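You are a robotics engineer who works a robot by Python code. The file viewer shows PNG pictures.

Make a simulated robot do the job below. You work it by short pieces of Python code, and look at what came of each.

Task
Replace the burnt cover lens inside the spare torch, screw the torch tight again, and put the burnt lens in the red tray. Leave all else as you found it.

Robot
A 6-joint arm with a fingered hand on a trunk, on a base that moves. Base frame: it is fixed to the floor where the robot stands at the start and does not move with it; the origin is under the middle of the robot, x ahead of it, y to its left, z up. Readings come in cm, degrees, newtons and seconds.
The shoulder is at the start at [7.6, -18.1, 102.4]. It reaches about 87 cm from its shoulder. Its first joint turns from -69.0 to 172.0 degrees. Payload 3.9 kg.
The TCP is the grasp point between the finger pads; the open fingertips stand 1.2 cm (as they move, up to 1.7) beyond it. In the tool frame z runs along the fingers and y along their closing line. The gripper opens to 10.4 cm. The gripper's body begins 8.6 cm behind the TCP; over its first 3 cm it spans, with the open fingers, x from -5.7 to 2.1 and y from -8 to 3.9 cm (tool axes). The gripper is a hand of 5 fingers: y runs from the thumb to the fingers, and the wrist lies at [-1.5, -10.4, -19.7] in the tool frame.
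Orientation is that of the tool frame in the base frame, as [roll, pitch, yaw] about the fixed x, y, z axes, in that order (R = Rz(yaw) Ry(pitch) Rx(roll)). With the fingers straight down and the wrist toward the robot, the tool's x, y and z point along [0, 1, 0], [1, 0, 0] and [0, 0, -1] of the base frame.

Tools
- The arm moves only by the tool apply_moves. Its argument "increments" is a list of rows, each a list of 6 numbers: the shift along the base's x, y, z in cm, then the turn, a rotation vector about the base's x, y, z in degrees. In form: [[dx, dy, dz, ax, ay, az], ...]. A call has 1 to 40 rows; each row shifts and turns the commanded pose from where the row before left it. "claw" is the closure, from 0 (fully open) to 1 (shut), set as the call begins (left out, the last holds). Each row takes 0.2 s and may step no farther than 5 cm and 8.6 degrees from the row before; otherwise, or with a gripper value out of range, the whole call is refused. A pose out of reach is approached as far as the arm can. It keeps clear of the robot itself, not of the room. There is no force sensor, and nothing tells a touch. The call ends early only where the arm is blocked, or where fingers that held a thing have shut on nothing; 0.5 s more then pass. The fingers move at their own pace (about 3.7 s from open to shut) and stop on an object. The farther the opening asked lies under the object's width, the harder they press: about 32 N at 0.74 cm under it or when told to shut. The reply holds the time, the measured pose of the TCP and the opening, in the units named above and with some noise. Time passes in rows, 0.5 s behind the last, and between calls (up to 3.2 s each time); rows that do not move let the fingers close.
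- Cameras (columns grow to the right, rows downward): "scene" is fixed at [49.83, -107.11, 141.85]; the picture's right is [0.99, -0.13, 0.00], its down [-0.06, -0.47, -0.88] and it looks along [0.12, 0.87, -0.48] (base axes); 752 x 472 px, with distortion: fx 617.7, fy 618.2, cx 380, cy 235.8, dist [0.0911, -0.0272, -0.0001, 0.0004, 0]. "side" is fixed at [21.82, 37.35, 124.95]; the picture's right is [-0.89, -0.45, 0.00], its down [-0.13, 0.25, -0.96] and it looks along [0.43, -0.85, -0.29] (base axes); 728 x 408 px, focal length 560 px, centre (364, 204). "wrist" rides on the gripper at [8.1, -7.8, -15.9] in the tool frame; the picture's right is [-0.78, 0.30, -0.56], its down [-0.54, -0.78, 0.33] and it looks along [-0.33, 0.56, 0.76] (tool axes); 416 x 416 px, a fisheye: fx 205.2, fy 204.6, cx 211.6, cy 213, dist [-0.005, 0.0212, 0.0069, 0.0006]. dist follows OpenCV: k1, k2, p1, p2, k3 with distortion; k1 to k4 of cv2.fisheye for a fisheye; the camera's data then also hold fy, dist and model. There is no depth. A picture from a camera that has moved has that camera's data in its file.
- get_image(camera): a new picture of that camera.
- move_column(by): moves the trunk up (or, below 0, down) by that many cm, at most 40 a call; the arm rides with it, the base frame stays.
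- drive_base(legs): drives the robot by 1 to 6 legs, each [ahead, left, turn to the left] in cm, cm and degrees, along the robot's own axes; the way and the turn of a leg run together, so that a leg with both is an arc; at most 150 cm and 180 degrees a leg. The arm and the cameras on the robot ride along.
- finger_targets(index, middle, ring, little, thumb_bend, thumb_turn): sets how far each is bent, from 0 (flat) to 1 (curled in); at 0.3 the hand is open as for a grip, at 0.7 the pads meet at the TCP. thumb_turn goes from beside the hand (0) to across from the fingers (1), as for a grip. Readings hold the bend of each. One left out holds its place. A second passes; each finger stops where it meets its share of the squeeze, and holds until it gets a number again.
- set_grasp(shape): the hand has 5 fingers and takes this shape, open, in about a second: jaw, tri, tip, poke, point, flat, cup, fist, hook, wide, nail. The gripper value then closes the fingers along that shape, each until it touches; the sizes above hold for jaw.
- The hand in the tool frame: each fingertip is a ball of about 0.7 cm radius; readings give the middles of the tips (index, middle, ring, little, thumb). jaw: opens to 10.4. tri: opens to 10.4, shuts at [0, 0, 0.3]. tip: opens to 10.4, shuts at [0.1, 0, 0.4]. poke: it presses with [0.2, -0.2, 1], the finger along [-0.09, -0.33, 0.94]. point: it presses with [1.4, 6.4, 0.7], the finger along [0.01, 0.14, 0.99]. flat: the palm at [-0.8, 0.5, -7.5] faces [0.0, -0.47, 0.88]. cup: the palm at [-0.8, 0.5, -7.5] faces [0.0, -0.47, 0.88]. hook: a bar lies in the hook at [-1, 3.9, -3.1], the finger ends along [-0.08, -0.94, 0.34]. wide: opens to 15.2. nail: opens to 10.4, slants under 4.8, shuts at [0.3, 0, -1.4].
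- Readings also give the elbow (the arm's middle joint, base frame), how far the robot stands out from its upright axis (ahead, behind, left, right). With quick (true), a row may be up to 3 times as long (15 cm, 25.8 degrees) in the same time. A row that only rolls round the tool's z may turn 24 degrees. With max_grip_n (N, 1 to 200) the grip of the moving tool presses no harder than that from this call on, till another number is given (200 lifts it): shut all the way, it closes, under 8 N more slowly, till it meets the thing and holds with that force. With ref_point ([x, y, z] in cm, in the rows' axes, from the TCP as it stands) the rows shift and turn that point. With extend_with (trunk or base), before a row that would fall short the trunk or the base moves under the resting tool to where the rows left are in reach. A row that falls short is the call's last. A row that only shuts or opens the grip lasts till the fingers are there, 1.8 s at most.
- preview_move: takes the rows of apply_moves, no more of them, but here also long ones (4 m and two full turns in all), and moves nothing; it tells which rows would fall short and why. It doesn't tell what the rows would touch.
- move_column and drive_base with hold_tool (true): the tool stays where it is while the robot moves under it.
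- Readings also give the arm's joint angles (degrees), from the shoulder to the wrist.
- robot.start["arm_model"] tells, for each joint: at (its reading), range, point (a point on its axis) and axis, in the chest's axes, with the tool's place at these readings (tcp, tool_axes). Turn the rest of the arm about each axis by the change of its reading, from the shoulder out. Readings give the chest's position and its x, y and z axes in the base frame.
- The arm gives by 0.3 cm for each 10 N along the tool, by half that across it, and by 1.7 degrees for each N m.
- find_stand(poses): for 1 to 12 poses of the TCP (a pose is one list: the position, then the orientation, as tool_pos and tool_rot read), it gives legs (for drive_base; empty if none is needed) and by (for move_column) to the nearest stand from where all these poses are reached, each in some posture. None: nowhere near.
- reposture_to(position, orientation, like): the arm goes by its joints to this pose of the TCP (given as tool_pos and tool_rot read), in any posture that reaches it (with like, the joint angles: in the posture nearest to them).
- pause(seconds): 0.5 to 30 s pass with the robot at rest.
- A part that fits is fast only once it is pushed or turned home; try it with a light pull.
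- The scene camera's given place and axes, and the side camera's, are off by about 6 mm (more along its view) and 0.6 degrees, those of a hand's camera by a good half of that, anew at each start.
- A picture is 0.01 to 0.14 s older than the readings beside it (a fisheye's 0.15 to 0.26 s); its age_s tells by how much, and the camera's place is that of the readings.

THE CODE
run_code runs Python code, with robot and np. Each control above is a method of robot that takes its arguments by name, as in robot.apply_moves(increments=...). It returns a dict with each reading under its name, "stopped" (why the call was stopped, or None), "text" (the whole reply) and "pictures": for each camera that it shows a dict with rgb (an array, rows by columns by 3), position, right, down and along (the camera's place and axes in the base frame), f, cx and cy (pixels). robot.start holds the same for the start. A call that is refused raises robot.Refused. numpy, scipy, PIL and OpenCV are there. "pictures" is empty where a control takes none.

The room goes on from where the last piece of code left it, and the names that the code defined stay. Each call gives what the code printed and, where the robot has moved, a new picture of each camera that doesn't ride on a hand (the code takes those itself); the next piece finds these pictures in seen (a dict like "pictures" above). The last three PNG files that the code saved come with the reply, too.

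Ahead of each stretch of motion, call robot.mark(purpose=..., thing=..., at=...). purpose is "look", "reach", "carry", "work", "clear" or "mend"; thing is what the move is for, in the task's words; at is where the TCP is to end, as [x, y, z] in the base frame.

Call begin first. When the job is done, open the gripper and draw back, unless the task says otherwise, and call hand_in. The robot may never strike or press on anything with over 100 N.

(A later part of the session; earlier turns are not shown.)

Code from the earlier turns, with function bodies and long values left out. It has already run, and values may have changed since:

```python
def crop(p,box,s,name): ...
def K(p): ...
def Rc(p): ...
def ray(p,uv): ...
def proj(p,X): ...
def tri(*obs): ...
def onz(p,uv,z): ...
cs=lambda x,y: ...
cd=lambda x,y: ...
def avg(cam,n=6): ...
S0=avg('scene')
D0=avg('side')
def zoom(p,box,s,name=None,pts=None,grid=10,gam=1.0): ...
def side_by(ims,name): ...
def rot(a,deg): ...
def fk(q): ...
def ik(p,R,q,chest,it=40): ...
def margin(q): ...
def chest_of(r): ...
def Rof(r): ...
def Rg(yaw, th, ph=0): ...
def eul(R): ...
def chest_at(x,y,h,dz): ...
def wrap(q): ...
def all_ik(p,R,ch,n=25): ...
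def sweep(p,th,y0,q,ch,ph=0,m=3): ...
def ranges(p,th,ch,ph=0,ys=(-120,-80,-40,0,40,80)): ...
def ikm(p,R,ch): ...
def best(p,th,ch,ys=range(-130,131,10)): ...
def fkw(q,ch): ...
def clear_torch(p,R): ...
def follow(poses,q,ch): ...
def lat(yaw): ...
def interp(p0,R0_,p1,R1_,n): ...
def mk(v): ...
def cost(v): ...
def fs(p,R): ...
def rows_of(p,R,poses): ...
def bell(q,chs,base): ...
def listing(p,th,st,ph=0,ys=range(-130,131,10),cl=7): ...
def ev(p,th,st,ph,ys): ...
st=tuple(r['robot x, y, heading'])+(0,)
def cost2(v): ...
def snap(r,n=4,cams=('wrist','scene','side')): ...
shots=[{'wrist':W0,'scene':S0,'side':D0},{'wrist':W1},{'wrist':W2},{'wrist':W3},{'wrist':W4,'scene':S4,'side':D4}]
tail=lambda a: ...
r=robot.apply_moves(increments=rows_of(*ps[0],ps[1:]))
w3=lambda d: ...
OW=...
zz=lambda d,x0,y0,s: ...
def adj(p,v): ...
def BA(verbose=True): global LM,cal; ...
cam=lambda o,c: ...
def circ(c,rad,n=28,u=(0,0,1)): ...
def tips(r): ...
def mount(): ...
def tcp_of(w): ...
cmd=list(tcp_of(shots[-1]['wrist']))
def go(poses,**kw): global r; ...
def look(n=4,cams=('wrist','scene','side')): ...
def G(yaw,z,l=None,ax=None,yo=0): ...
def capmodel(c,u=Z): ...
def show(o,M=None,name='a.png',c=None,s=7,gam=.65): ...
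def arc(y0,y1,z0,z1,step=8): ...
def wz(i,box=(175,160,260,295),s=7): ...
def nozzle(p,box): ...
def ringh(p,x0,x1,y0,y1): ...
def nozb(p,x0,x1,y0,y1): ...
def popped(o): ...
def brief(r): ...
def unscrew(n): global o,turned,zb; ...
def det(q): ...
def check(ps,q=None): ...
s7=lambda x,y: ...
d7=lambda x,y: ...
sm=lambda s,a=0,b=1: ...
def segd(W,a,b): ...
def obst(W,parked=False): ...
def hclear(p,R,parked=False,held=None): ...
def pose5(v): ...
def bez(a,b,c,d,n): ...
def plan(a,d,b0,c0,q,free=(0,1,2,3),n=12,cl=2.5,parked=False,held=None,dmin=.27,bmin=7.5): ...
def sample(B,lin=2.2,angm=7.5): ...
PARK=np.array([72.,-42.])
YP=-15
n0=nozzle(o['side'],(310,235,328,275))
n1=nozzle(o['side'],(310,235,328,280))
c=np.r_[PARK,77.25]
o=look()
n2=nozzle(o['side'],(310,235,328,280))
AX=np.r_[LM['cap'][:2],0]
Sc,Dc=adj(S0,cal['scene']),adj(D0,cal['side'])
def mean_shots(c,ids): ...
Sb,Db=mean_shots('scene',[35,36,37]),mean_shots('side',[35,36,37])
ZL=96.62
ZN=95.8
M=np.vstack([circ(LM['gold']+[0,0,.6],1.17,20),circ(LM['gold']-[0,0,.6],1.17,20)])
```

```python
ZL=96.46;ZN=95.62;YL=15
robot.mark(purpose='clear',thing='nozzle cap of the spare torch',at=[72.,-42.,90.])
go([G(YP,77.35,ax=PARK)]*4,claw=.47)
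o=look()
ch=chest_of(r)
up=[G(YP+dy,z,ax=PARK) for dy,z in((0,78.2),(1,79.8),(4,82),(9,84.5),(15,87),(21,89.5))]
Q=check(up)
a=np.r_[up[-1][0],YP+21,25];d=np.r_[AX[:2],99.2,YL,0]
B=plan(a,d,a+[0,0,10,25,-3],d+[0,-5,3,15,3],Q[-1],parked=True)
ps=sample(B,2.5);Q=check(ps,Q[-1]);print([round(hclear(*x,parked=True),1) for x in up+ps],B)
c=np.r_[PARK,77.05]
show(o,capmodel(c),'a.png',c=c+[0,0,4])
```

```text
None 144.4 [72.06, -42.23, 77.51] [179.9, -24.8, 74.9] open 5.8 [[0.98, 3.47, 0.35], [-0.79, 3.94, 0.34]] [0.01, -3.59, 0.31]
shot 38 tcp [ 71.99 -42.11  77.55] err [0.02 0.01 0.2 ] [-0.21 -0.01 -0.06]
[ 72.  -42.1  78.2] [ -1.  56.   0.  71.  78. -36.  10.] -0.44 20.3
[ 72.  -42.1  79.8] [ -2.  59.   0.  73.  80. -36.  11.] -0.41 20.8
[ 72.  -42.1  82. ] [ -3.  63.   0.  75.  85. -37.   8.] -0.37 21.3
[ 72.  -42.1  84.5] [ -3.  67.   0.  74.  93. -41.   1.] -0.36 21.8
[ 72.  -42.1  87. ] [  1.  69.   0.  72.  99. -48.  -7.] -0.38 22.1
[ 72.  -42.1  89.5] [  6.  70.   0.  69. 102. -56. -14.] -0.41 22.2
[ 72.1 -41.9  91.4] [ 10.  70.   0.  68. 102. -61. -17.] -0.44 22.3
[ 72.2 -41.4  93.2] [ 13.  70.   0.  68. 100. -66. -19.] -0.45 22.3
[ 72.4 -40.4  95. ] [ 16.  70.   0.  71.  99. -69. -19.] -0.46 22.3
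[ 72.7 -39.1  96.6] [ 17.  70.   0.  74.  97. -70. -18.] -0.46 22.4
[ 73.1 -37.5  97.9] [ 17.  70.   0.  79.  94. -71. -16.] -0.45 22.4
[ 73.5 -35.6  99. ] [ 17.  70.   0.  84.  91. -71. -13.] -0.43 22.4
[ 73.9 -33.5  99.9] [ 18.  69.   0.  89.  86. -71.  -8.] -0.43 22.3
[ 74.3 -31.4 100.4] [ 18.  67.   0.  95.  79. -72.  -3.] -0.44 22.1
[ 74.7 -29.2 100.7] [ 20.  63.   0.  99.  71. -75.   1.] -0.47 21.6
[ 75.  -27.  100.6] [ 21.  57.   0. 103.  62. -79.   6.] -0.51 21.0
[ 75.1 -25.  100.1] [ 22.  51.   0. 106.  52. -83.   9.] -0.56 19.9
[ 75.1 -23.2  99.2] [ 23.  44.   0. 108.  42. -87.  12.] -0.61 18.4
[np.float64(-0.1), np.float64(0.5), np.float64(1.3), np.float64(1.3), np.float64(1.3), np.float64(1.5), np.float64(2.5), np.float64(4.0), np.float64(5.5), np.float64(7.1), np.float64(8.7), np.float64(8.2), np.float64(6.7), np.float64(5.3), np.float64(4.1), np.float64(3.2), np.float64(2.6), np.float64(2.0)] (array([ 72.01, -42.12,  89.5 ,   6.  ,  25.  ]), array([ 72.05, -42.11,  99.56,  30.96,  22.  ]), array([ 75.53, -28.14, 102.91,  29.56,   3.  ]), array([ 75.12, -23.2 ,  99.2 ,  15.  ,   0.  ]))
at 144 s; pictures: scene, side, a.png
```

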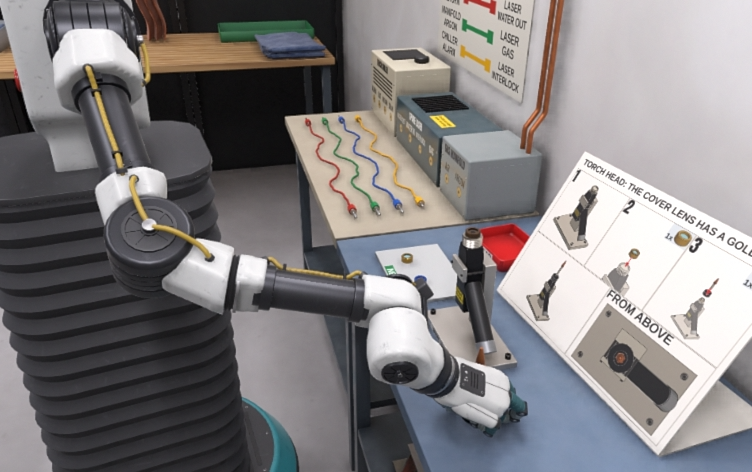

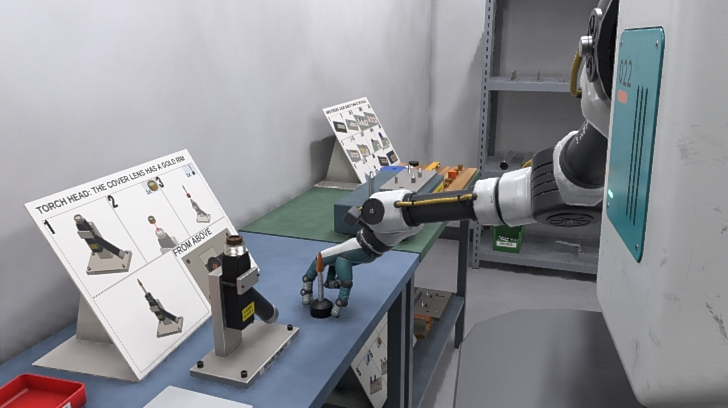

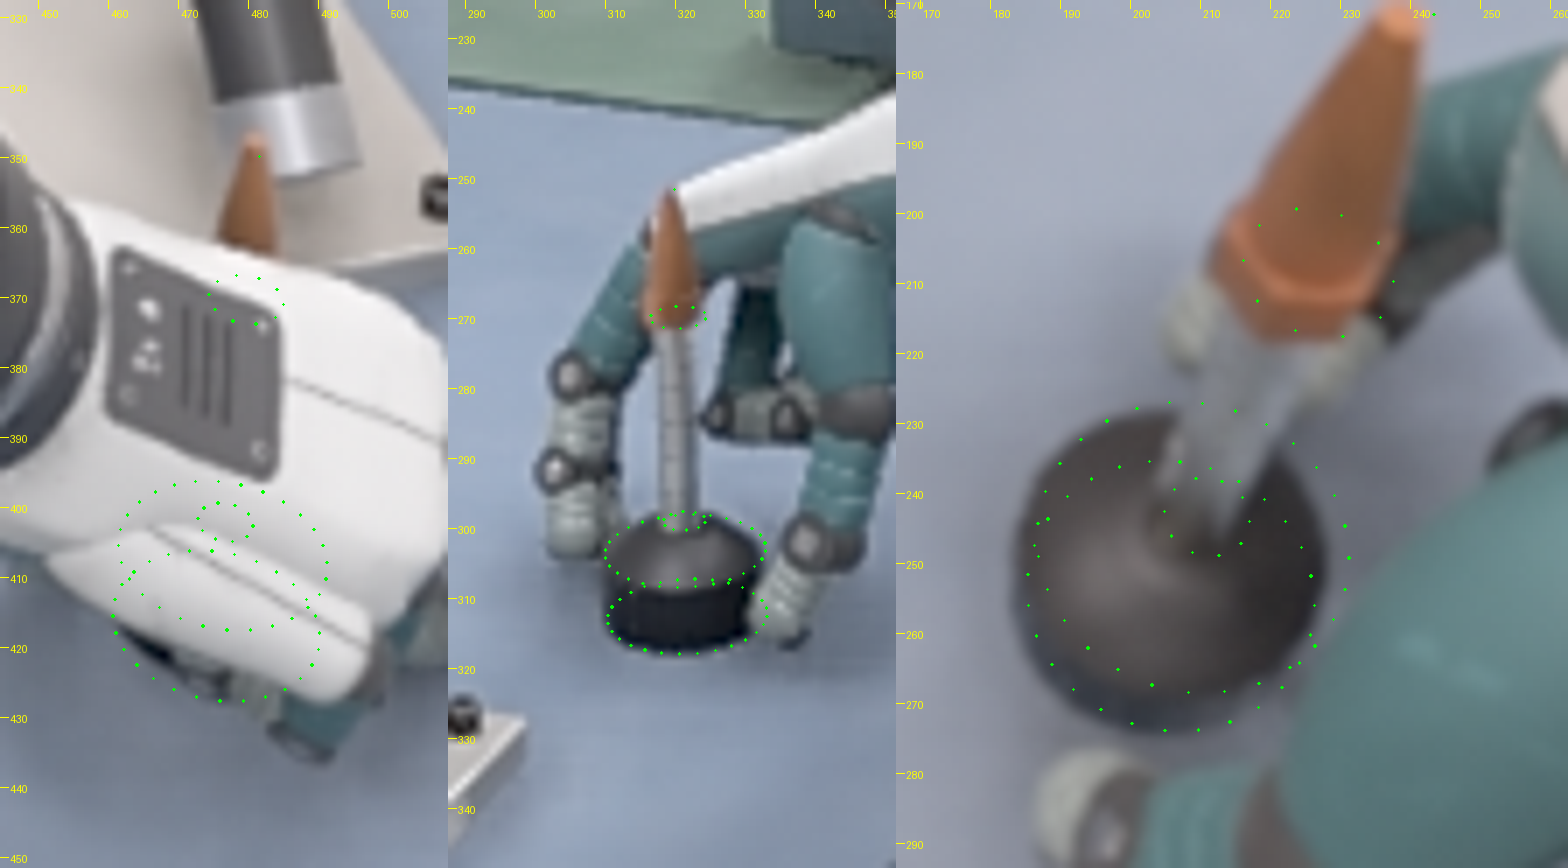

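```python
go(up)
robot.mark(purpose='reach',thing='burnt cover lens',at=[float(AX[0]),float(AX[1]),96.7])
go(ps+[(AX+[0,0,98.4],Rg(YL,0))],claw=.62)
o=look()
def lensm(c,zt,h=1.2,n=16): return np.vstack([circ([c[0],c[1],zt],1.15,n),circ([c[0],c[1],zt-h],1.15,n)])
def show2(o,M=None,name='a.png',c=None,s=8,gam=.7,w=30):
    c=AX+[0,0,96.5] if c is None else c;ims=[]
    for k in('scene','side','wrist'):
        if k not in o: continue
        u,v=proj(cam(o,k),c)[0];ww=w if k!='wrist' else w+8
        if not(0<v<o[k]['rgb'].shape[0]):continue
        ims.append(zoom(o[k],(u-ww,v-ww-10,u+ww,v+ww+10),s,gam=gam,pts=None if M is None else proj(cam(o,k),M)))
    side_by(ims,name)
show2(o,np.vstack([lensm(AX,ZL,.84),tips(r)]))
zoom(o['wrist'],(0,0,416,416),3,'b.png',grid=0)
```

```text
None 146.1 [72.13, -42.19, 89.71] [179.8, -24.7, 95.7] open 5.58 [[0.98, 3.47, 0.35], [-0.81, 3.52, 0.43]] [0.01, -3.59, 0.31]
None 149.2 [75.22, -23.23, 98.58] [-179.8, -0.1, 104.7] open 3.89 [[0.79, 2.63, 0.46], [-0.93, 2.78, 0.42]] [0.03, -2.72, 0.3]
shot 39 tcp [ 75.29 -23.1   98.56] err [0.17 0.1  0.16] [-0.14  0.16 -0.25]
at 149 s; pictures: scene, side, a.png, b.png
```

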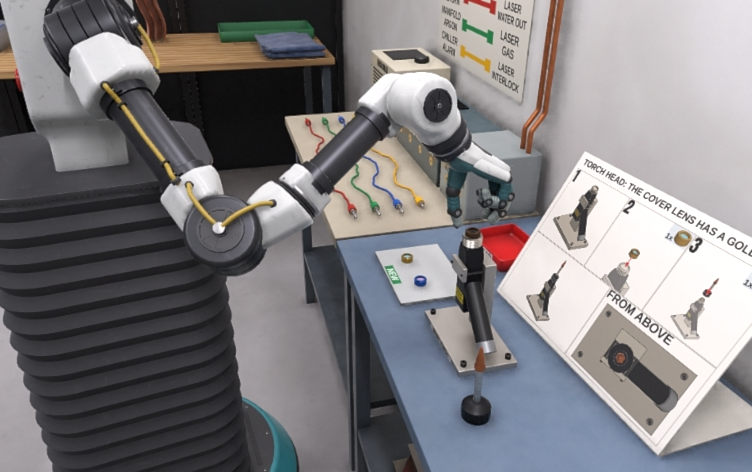

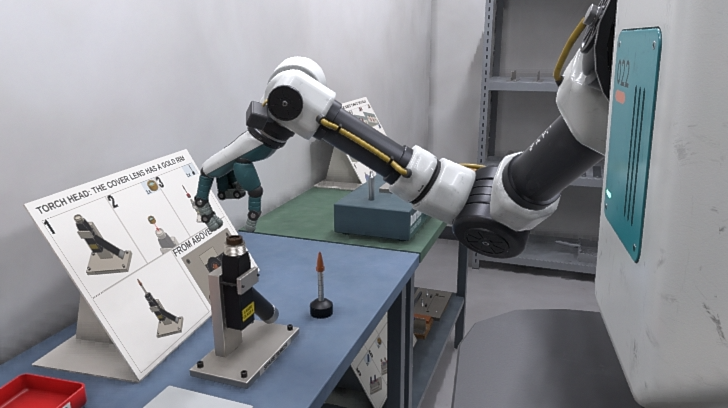

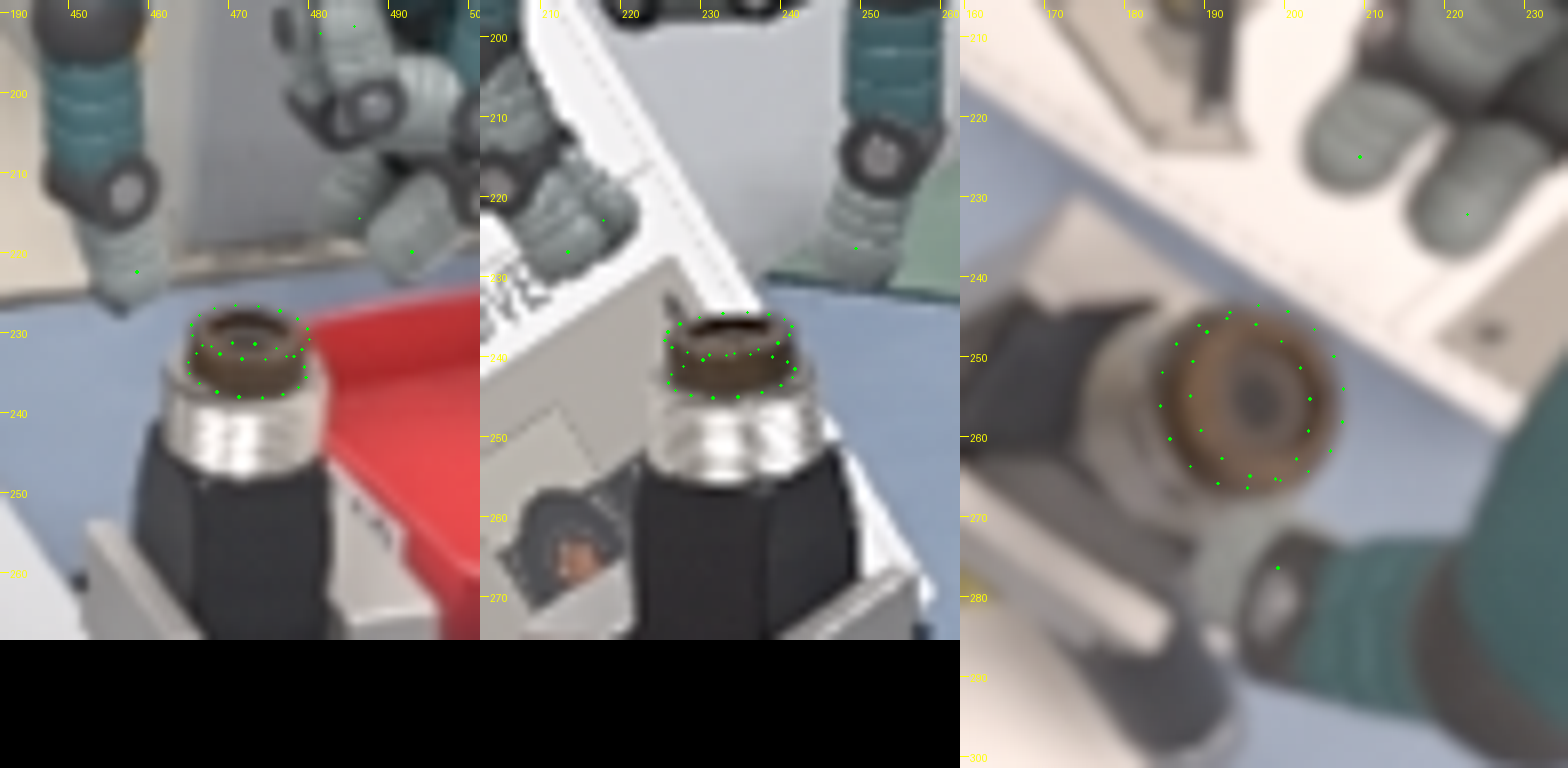

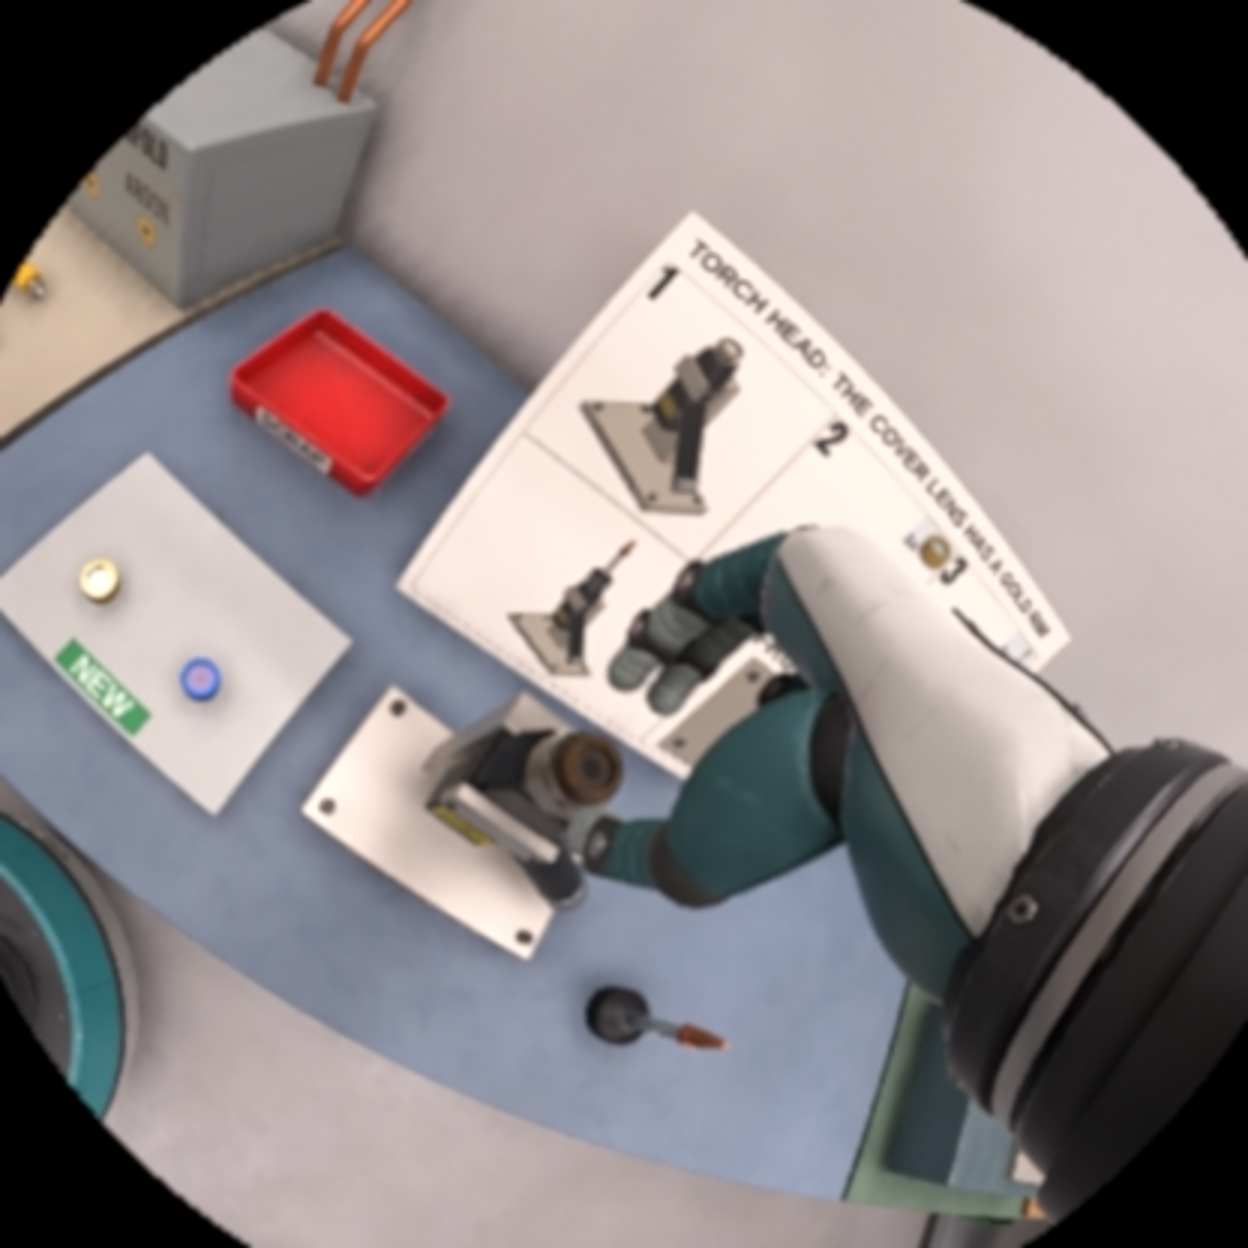

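```python
OW[39]=w3(dict(cTL=(693,210),cTR=(1072,637),cBL=(396,586),bFL=(327,806),bFR=(524,937),bBL=(398,708),mBL=(148,452),mBR=(353,642),mFR=(216,816),gold=(100,581),blue=(201,679)))
PL=np.array([74.94,-23.23,96.5]);RL=Rg(YL,0)
go([(PL+[0,0,d],RL) for d in(1.2,.6,.25,0)],claw=.68)
o1=look()
go([(PL,RL)],claw=1,max_grip_n=8)
o=look()
show2(o1,None,'a.png');show2(o,None,'b.png')
```

```text
None 150.3 [75.12, -23.18, 96.74] [-179.7, 0.0, 104.8] open 3.24 [[0.79, 2.38, 0.44], [-0.86, 2.43, 0.45]] [0.08, -2.3, 0.34]
shot 40 tcp [ 75.04 -23.22  96.81] err [0.1  0.01 0.31] [-0.1   0.21 -0.18]
None 151.8 [75.13, -23.19, 96.76] [-179.7, 0.0, 104.8] open 1.74 [[0.89, 1.62, 0.45], [-0.9, 1.78, 0.57]] [-0.03, -1.49, 0.29]
shot 41 tcp [ 75.06 -23.22  96.81] err [0.12 0.01 0.31] [-0.13  0.18 -0.18]
at 152 s; pictures: scene, side, a.png, b.png
```

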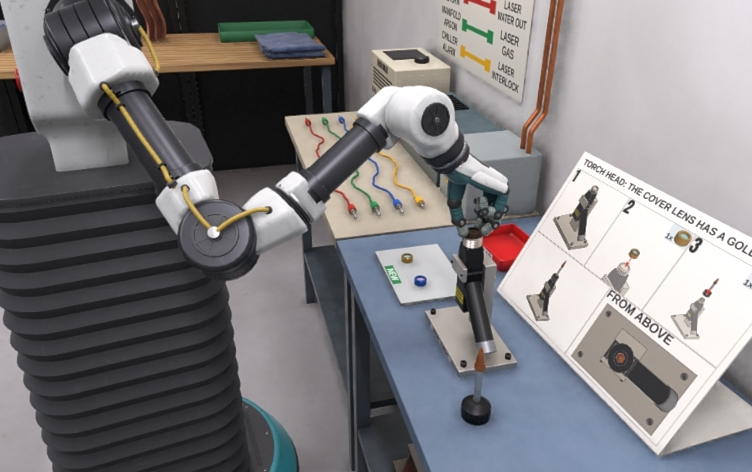

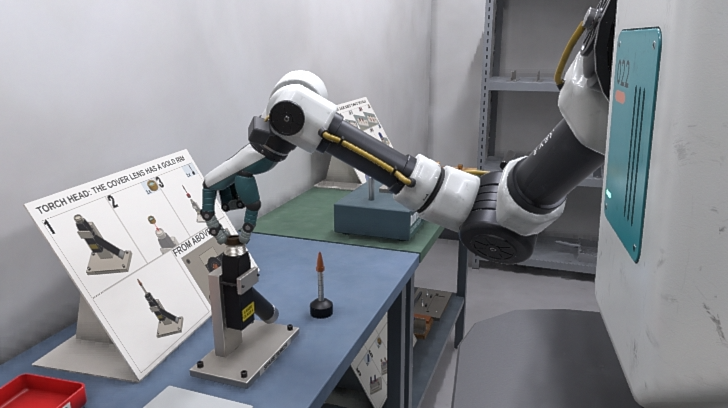

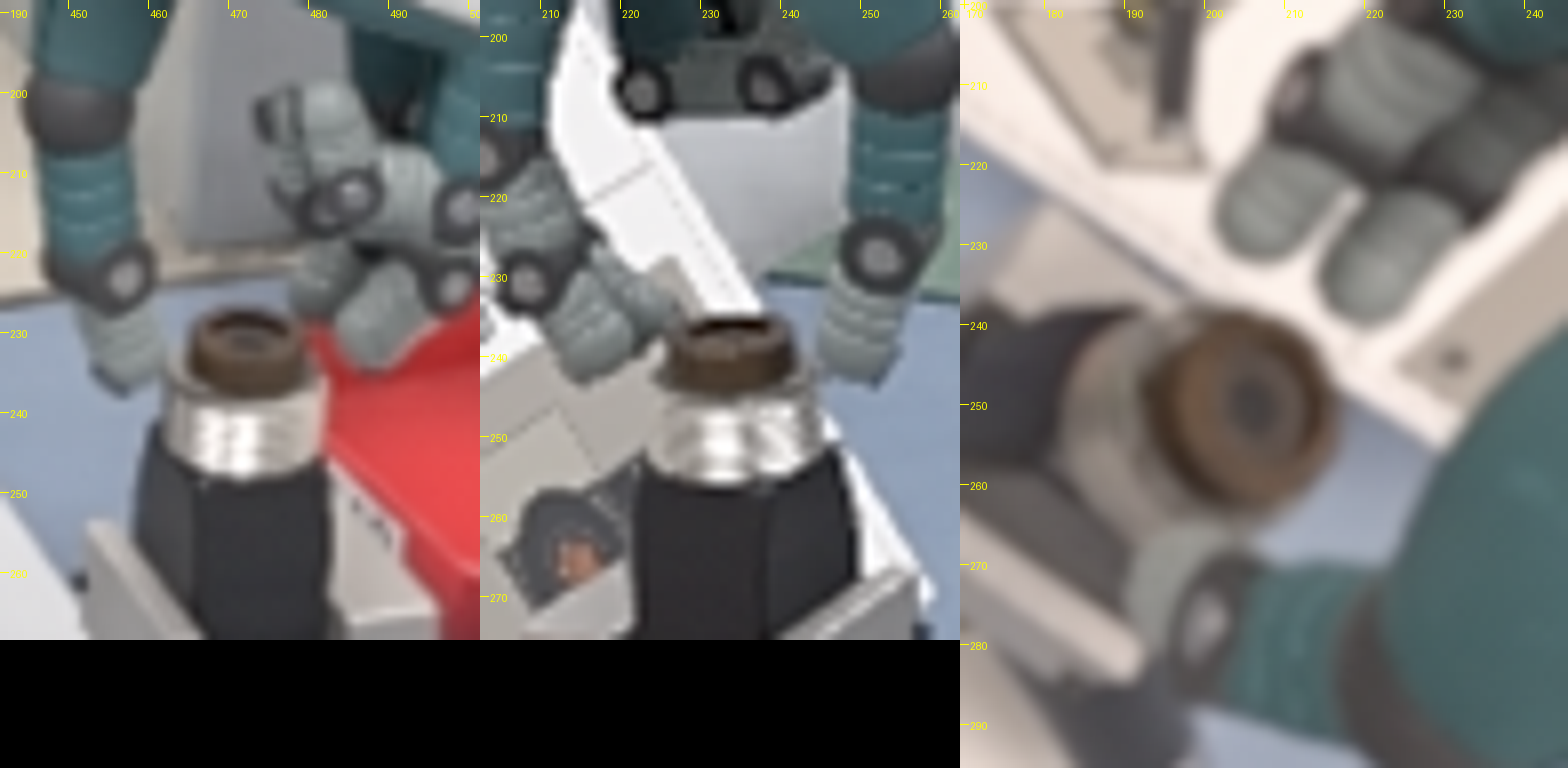

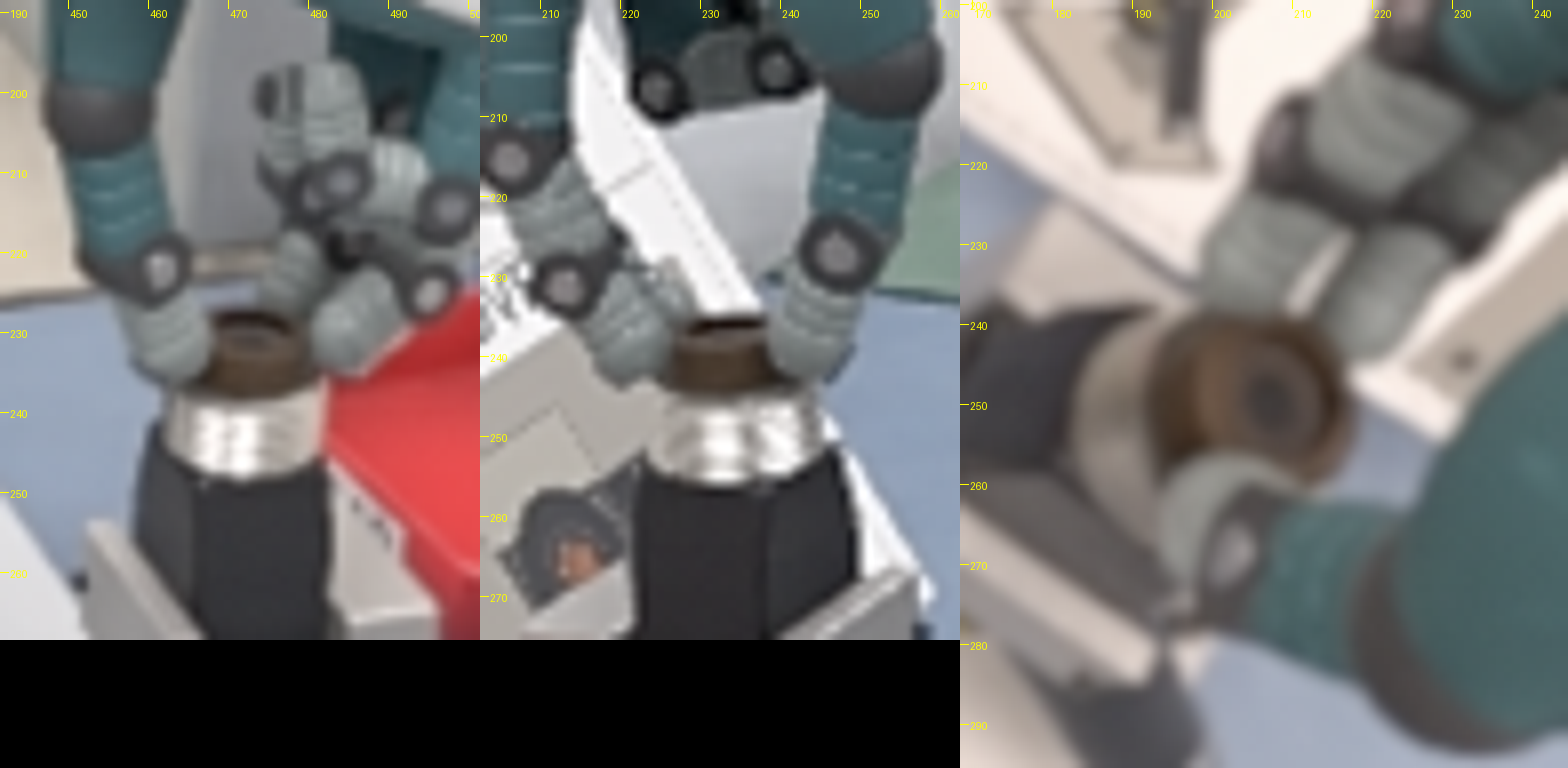

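```python
robot.mark(purpose='carry',thing='burnt cover lens',at=[90.,2.5,78.])
go([(PL+[0,0,d],RL) for d in(.25,.5,.8,1.2,1.7)])
o=look()
show2(o,None,'b.png')
```

```text
None 153.2 [74.97, -23.29, 98.37] [-179.7, 0.0, 104.8] open 1.73 [[0.81, 1.41, 0.43], [-0.8, 1.68, 0.48]] [-0.03, -1.49, 0.29]
shot 42 tcp [ 75.1  -23.18  98.34] err [0.16 0.05 0.14] [-0.09  0.23 -0.29]
at 153 s; pictures: scene, side, b.png
```

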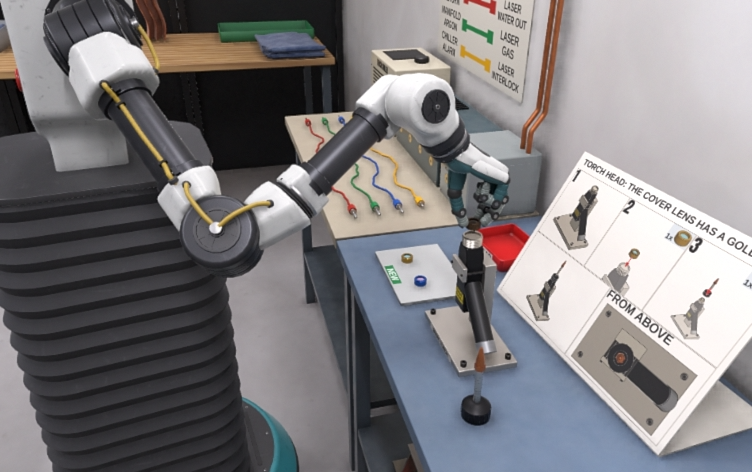

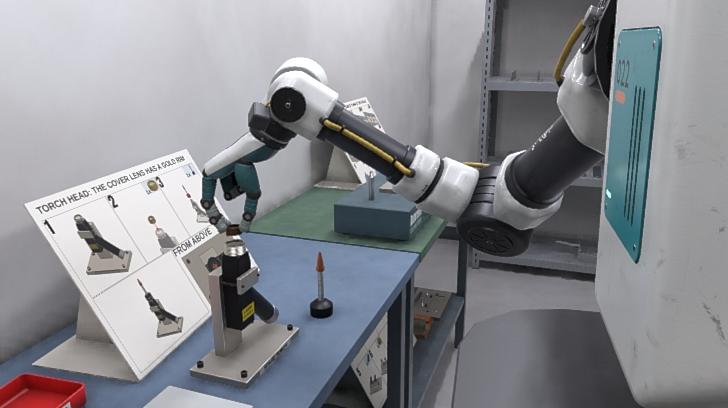

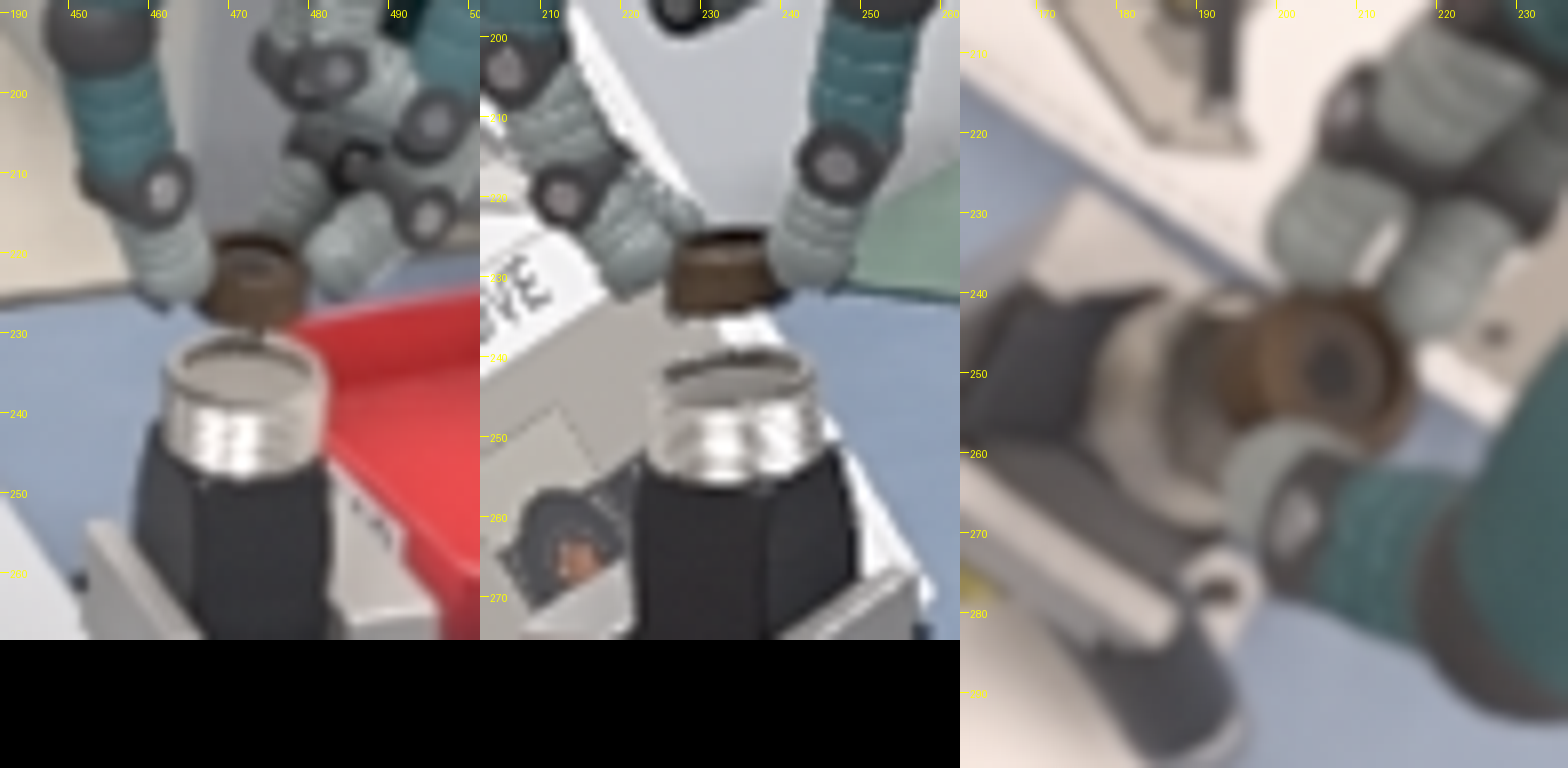

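```python
BA(False);print(LM['cap'],LM['gold'],LM['mFL'],LM['mBR'])
Sc,Dc=adj(S0,cal['scene']),adj(D0,cal['side'])
w39=cam(shots[39],'wrist');w5=cam(shots[5],'wrist');t3=lambda u:(u[0]/3-.5,u[1]/3-.5)
print(tri((w39,t3((323,310))),(w5,t3((21,724))),(Sc,cs(762,370))),tri((w39,t3((366,481))),(Sc,cs(703,556)),(Dc,cd(293,975))))
TC=np.array([onz(w39,t3(u),78.8) for u in[(322,308),(452,402),(366,482),(231,372)]]);print(TC,TC.mean(0))
ch=chest_of(r)
for x in (89,90):
  for ph in (0,-8,-15):
    print(x,ph,[(y,round(q[3]),round(bell(q,ch,st),1)) for y in range(-10,61,10) for q in [ikm([x,2,78],Rg(y,0,ph),ch)] if q is not None])
```

```text
[ 75.15 -23.2   95.95] [69.2   1.53 77.57] [63.09  6.06 76.94] [ 79.27 -11.84  76.94]
(array([94.33, 10.49, 79.51]), [0.32, 0.61, 0.3]) (array([86.99, -4.33, 79.19]), [0.2, 0.16, 0.33])
[[94.57 11.1  78.8 ]
 [97.61 -2.39 78.8 ]
 [86.95 -4.31 78.8 ]
 [84.63  8.97 78.8 ]] [90.94  3.34 78.8 ]
89 0 []
89 -8 [(-10, 22, np.float64(11.1)), (0, 30, np.float64(10.1)), (10, 34, np.float64(10.1)), (20, 35, np.float64(10.9)), (30, 31, np.float64(12.5))]
89 -15 [(-10, 28, np.float64(8.5)), (0, 35, np.float64(7.7)), (10, 41, np.float64(7.6)), (20, 43, np.float64(8.4)), (30, 42, np.float64(10.1)), (40, 33, np.float64(12.8))]
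90 0 []
90 -8 [(0, 20, np.float64(12.3)), (10, 25, np.float64(12.0)), (20, 25, np.float64(12.9))]
90 -15 [(-10, 20, np.float64(10.4)), (0, 29, np.float64(9.2)), (10, 35, np.float64(9.1)), (20, 37, np.float64(9.9)), (30, 34, np.float64(11.7))]
at 153 s; pictures: none, as the robot has not moved
```

```python
PT=np.array([90.5,2.6,78.0])
a=np.r_[cmd[0],YL,0,0];d=np.r_[PT+[0,0,1.2],20,0,-11]
B=plan(a,d,a+[0,8,4,5,0,-2],d+[-1,0,12,0,0,2],np.array(r['joint angles']),parked=True)
ps=sample(B,2.3);Q=check(ps);cl=[round(hclear(*x,parked=True),1) for x in ps];print(cl)
print(robot.preview_move(increments=rows_of(*cmd,ps+[(PT-[0,0,.2],ps[-1][1])]))['text'])
if min(cl[1:])>2.4 and min(bell(q,ch,st) for q in Q)>7:
    go(ps)
    o=look()
    show2(o,None,'a.png',c=PT,w=36,s=7)
    zoom(o['wrist'],(0,0,416,416),3,'b.png',grid=0)
```

```text
[ 74.8 -21.2  99.3] [ 24.  41.   0. 109.  40. -89.  12.] -0.62 17.6
[ 75.2 -19.1  99.8] [ 26.  36.   0. 110.  35. -92.  10.] -0.67 16.3
[ 75.8 -16.9  99.8] [ 29.  30.   0. 109.  30. -94.   8.] -0.75 14.7
[ 76.7 -14.8  99.5] [ 31.  25.   0. 107.  26. -94.   5.] -0.83 13.2
[ 77.7 -12.9  98.9] [ 32.  20.   0. 104.  21. -93.   3.] -0.93 11.8
[ 78.8 -11.   98.2] [ 34.  16.   0. 101.  18. -92.   1.] -1.02 10.6
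[79.9 -9.3 97.2] [ 35.  13.   0.  98.  15. -89.  -1.] -1.12 9.8
[81.1 -7.6 96.2] [ 36.  10.   0.  94.  12. -86.  -2.] -1.2 9.1
[82.2 -6.1 95. ] [ 37.   7.   0.  90.  10. -82.  -3.] -1.27 8.6
[83.4 -4.6 93.7] [ 37.   5.   0.  86.   8. -78.  -4.] -1.33 8.2
[84.5 -3.2 92.3] [ 38.   4.   0.  81.   7. -74.  -4.] -1.36 8.0
[85.7 -1.9 90.8] [ 40.   2.   0.  76.   6. -69.  -5.] -1.37 8.0
[86.7 -0.8 89.2] [ 41.   1.   0.  70.   5. -64.  -5.] -1.33 8.1
[87.8  0.3 87.4] [ 42.   0.   0.  64.   4. -59.  -6.] -1.26 8.5
[88.7  1.2 85.6] [ 44.  -0.   0.  58.   4. -53.  -6.] -1.13 9.0
[89.5  1.9 83.6] [ 46.  -1.   0.  50.   4. -47.  -6.] -0.95 9.6
[90.1  2.4 81.4] [ 48.  -1.   0.  42.   4. -41.  -7.] -0.72 10.6
[90.5  2.6 79.2] [ 51.  -1.   0.  32.   5. -33.  -8.] -0.43 11.8
[np.float64(2.3), np.float64(3.3), np.float64(4.5), np.float64(5.7), np.float64(7.2), np.float64(8.7), np.float64(9.8), np.float64(8.6), np.float64(7.6), np.float64(6.8), np.float64(5.9), np.float64(4.8), np.float64(4.3), np.float64(4.6), np.float64(5.2), np.float64(5.8), np.float64(6.5), np.float64(7.2)]
every row is in reach
fingertips at the last pose, as now bent (base frame): [[91.8, 3.8, 77.9], [92.5, 2.4, 77.9], [89.9, -0.4, 84.4], [90.1, -1.6, 84.8], [89.1, 2.0, 77.4]]
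None 157.4 [90.54, 2.7, 79.45] [169.2, 0.1, 109.7] open 1.73 [[0.81, 1.41, 0.43], [-0.8, 1.68, 0.48]] [-0.03, -1.49, 0.29]
shot 43 tcp [90.57  2.77 79.32] err [0.07 0.17 0.12] [-0.16  0.12 -0.33]
at 157 s; pictures: scene, side, a.png, b.png
```

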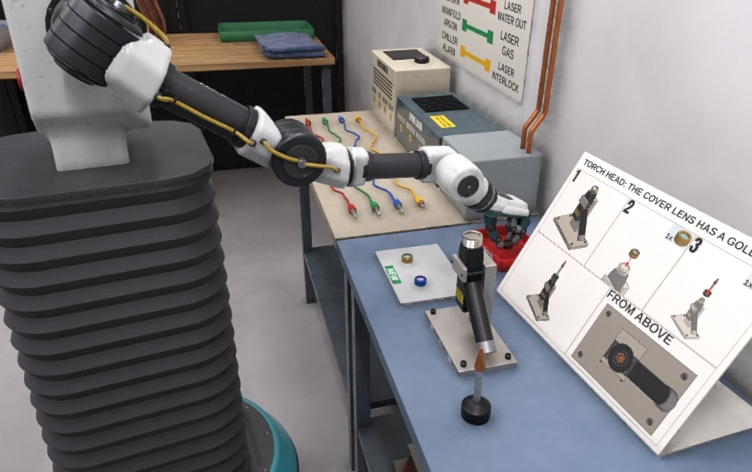

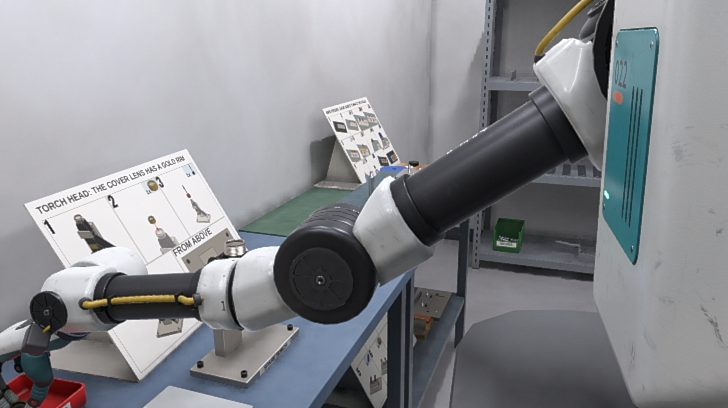

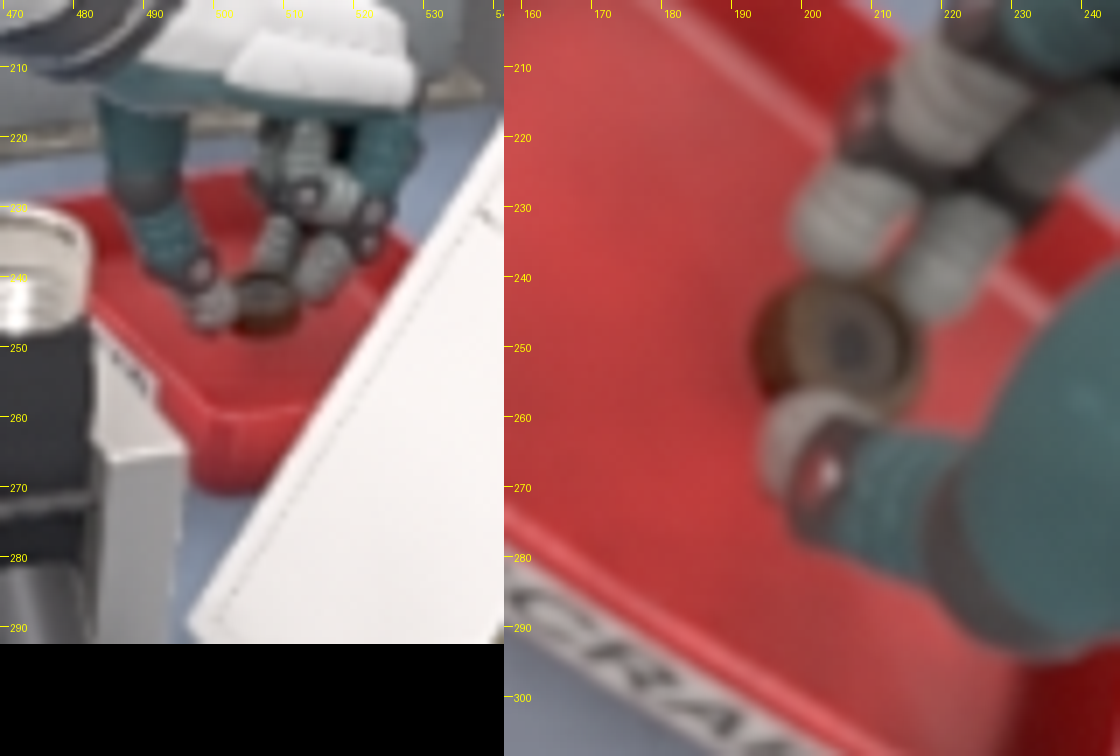

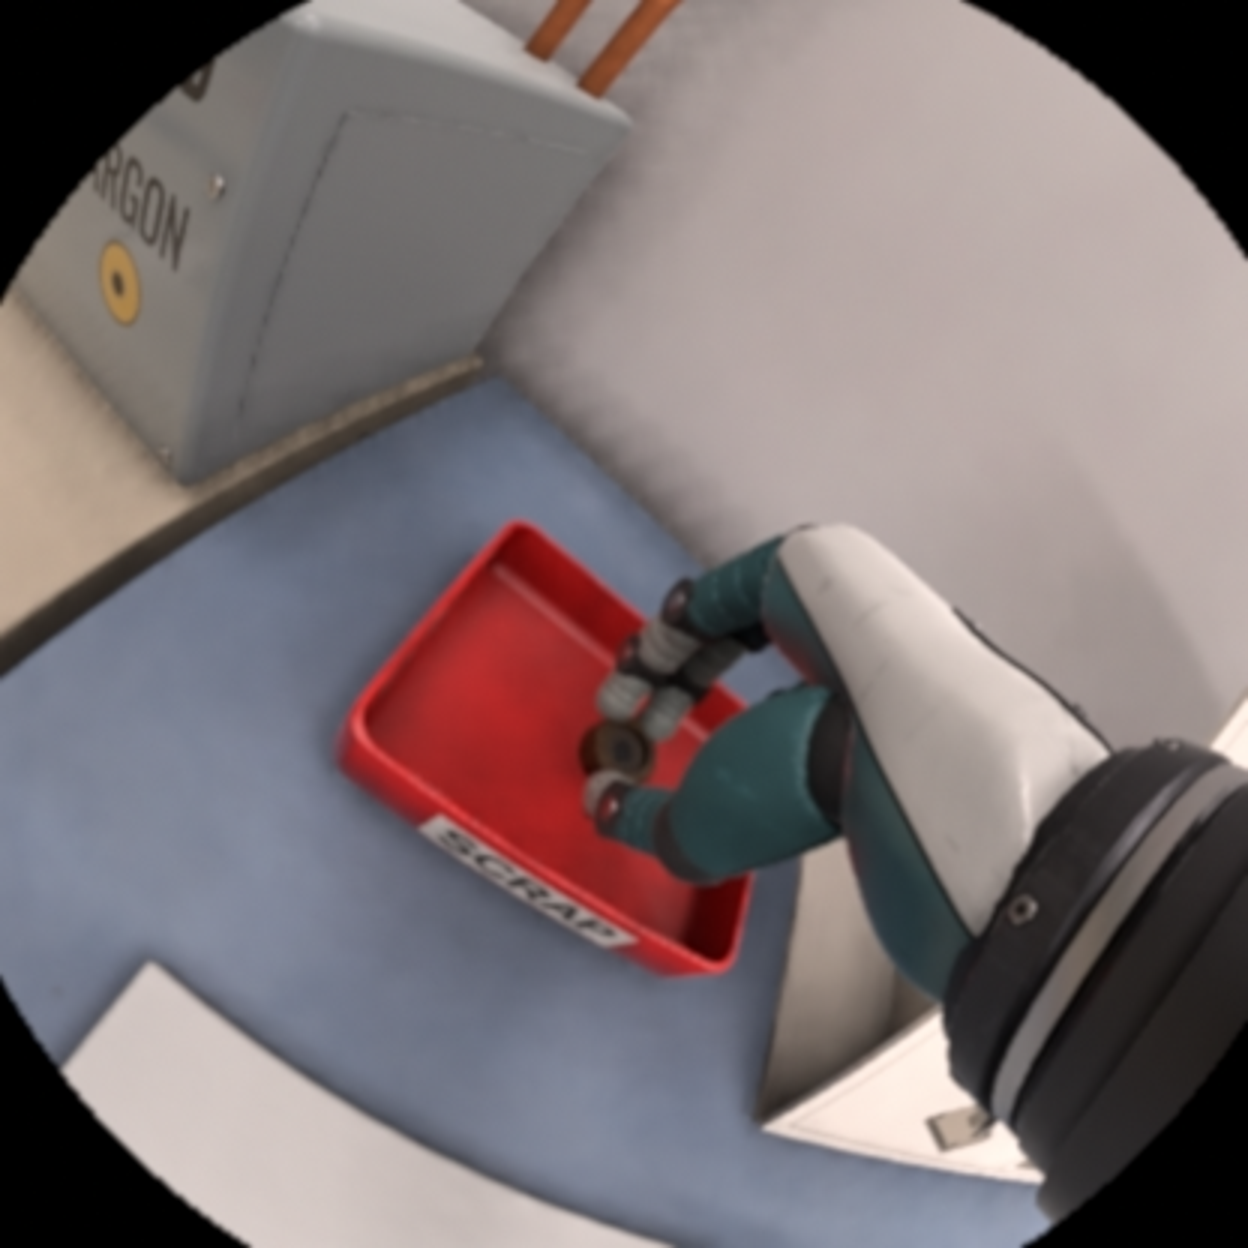

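```python
RT=cmd[1]
go([(PT+[0,0,d],RT) for d in(.7,.3,.05)])
robot.mark(purpose='clear',thing='burnt cover lens',at=[90.,2.6,82.])
go([tuple(cmd)],claw=.72)
o=look()
show2(o,None,'a.png',c=PT,w=36,s=7)
ch=chest_of(r)
GL=LM['gold'].copy();YG=110
a=np.r_[cmd[0],20,0,-11];d=np.r_[GL[:2],80.5,YG,0,0]
B=plan(a,d,a+[-1,0,12,10,0,6],d+[5,0,6,-8,0,0],np.array(r['joint angles']),parked=True,dmin=.2,bmin=7.5)
ps=sample(B,2.3,8);Q=check(ps);cl=[round(hclear(*x,parked=True),1) for x in ps];print(cl,B)
```

```text
None 159.0 [90.69, 2.58, 78.22] [169.2, 0.1, 109.7] open 1.73 [[0.81, 1.41, 0.43], [-0.8, 1.68, 0.48]] [-0.03, -1.49, 0.29]
None 160.3 [90.66, 2.56, 78.27] [169.2, 0.1, 109.7] open 2.74 [[0.88, 2.09, 0.39], [-0.83, 2.22, 0.34]] [0.01, -2.15, 0.3]
shot 44 tcp [90.51  2.47 78.29] err [ 0.01 -0.13  0.24] [-0.08  0.19 -0.27]
[90.1  2.6 80.1] [ 50.  -0.   0.  37.   9. -39. -12.] -0.6 11.4
[89.5  2.6 81.9] [ 48.   0.   0.  44.  12. -46. -17.] -0.83 11.0
[88.5  2.5 83.3] [ 48.   1.   0.  50.  17. -53. -22.] -1.0 10.8
[87.4  2.4 84.4] [ 47.   2.   0.  54.  21. -59. -28.] -1.13 10.7
[86.2  2.4 85.1] [ 46.   3.   0.  58.  25. -65. -33.] -1.22 10.7
[84.9  2.3 85.6] [ 46.   4.   0.  60.  29. -70. -39.] -1.27 10.7
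[83.6  2.2 85.9] [ 45.   5.   0.  62.  32. -75. -44.] -1.31 10.8
[82.2  2.1 86. ] [ 45.   6.   0.  63.  35. -79. -48.] -1.33 10.8
[80.8  2.  86. ] [ 45.   6.   0.  65.  38. -84. -53.] -1.34 10.7
[79.4  2.  85.8] [ 44.   7.   0.  66.  40. -88. -58.] -1.34 10.7
[78.   1.9 85.6] [ 44.   7.   0.  67.  41. -91. -62.] -1.34 10.5
[76.5  1.8 85.1] [ 43.   7.   0.  67.  42. -95. -66.] -1.33 10.2
[75.1  1.7 84.6] [ 42.   6.   0.  68.  43. -98. -71.] -1.32 9.9
[73.6  1.7 83.9] [  41.    6.    0.   69.   43. -101.  -75.] -1.31 9.5
[72.1  1.6 83. ] [  40.    6.    0.   70.   43. -104.  -79.] -1.3 8.9
[70.6  1.5 81.9] [  38.    5.    0.   71.   43. -106.  -82.] -1.29 8.1
[69.2  1.5 80.5] [  36.    4.    0.   72.   42. -107.  -86.] -1.28 7.3
[np.float64(7.1), np.float64(6.9), np.float64(7.0), np.float64(7.4), np.float64(8.0), np.float64(8.8), np.float64(8.9), np.float64(8.7), np.float64(8.6), np.float64(8.4), np.float64(8.2), np.float64(8.1), np.float64(8.0), np.float64(7.8), np.float64(7.7), np.float64(7.6), np.float64(7.3)] (array([ 90.5 ,   2.6 ,  78.05,  20.  ,   0.  , -11.  ]), array([89.5 ,  2.6 , 90.05, 30.  ,  0.  , -5.  ]), array([ 74.2 ,   1.53,  86.5 , 102.  ,   0.  ,   0.  ]), array([ 69.2 ,   1.53,  80.5 , 110.  ,   0.  ,   0.  ]))
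at 160 s; pictures: scene, side, a.png
```

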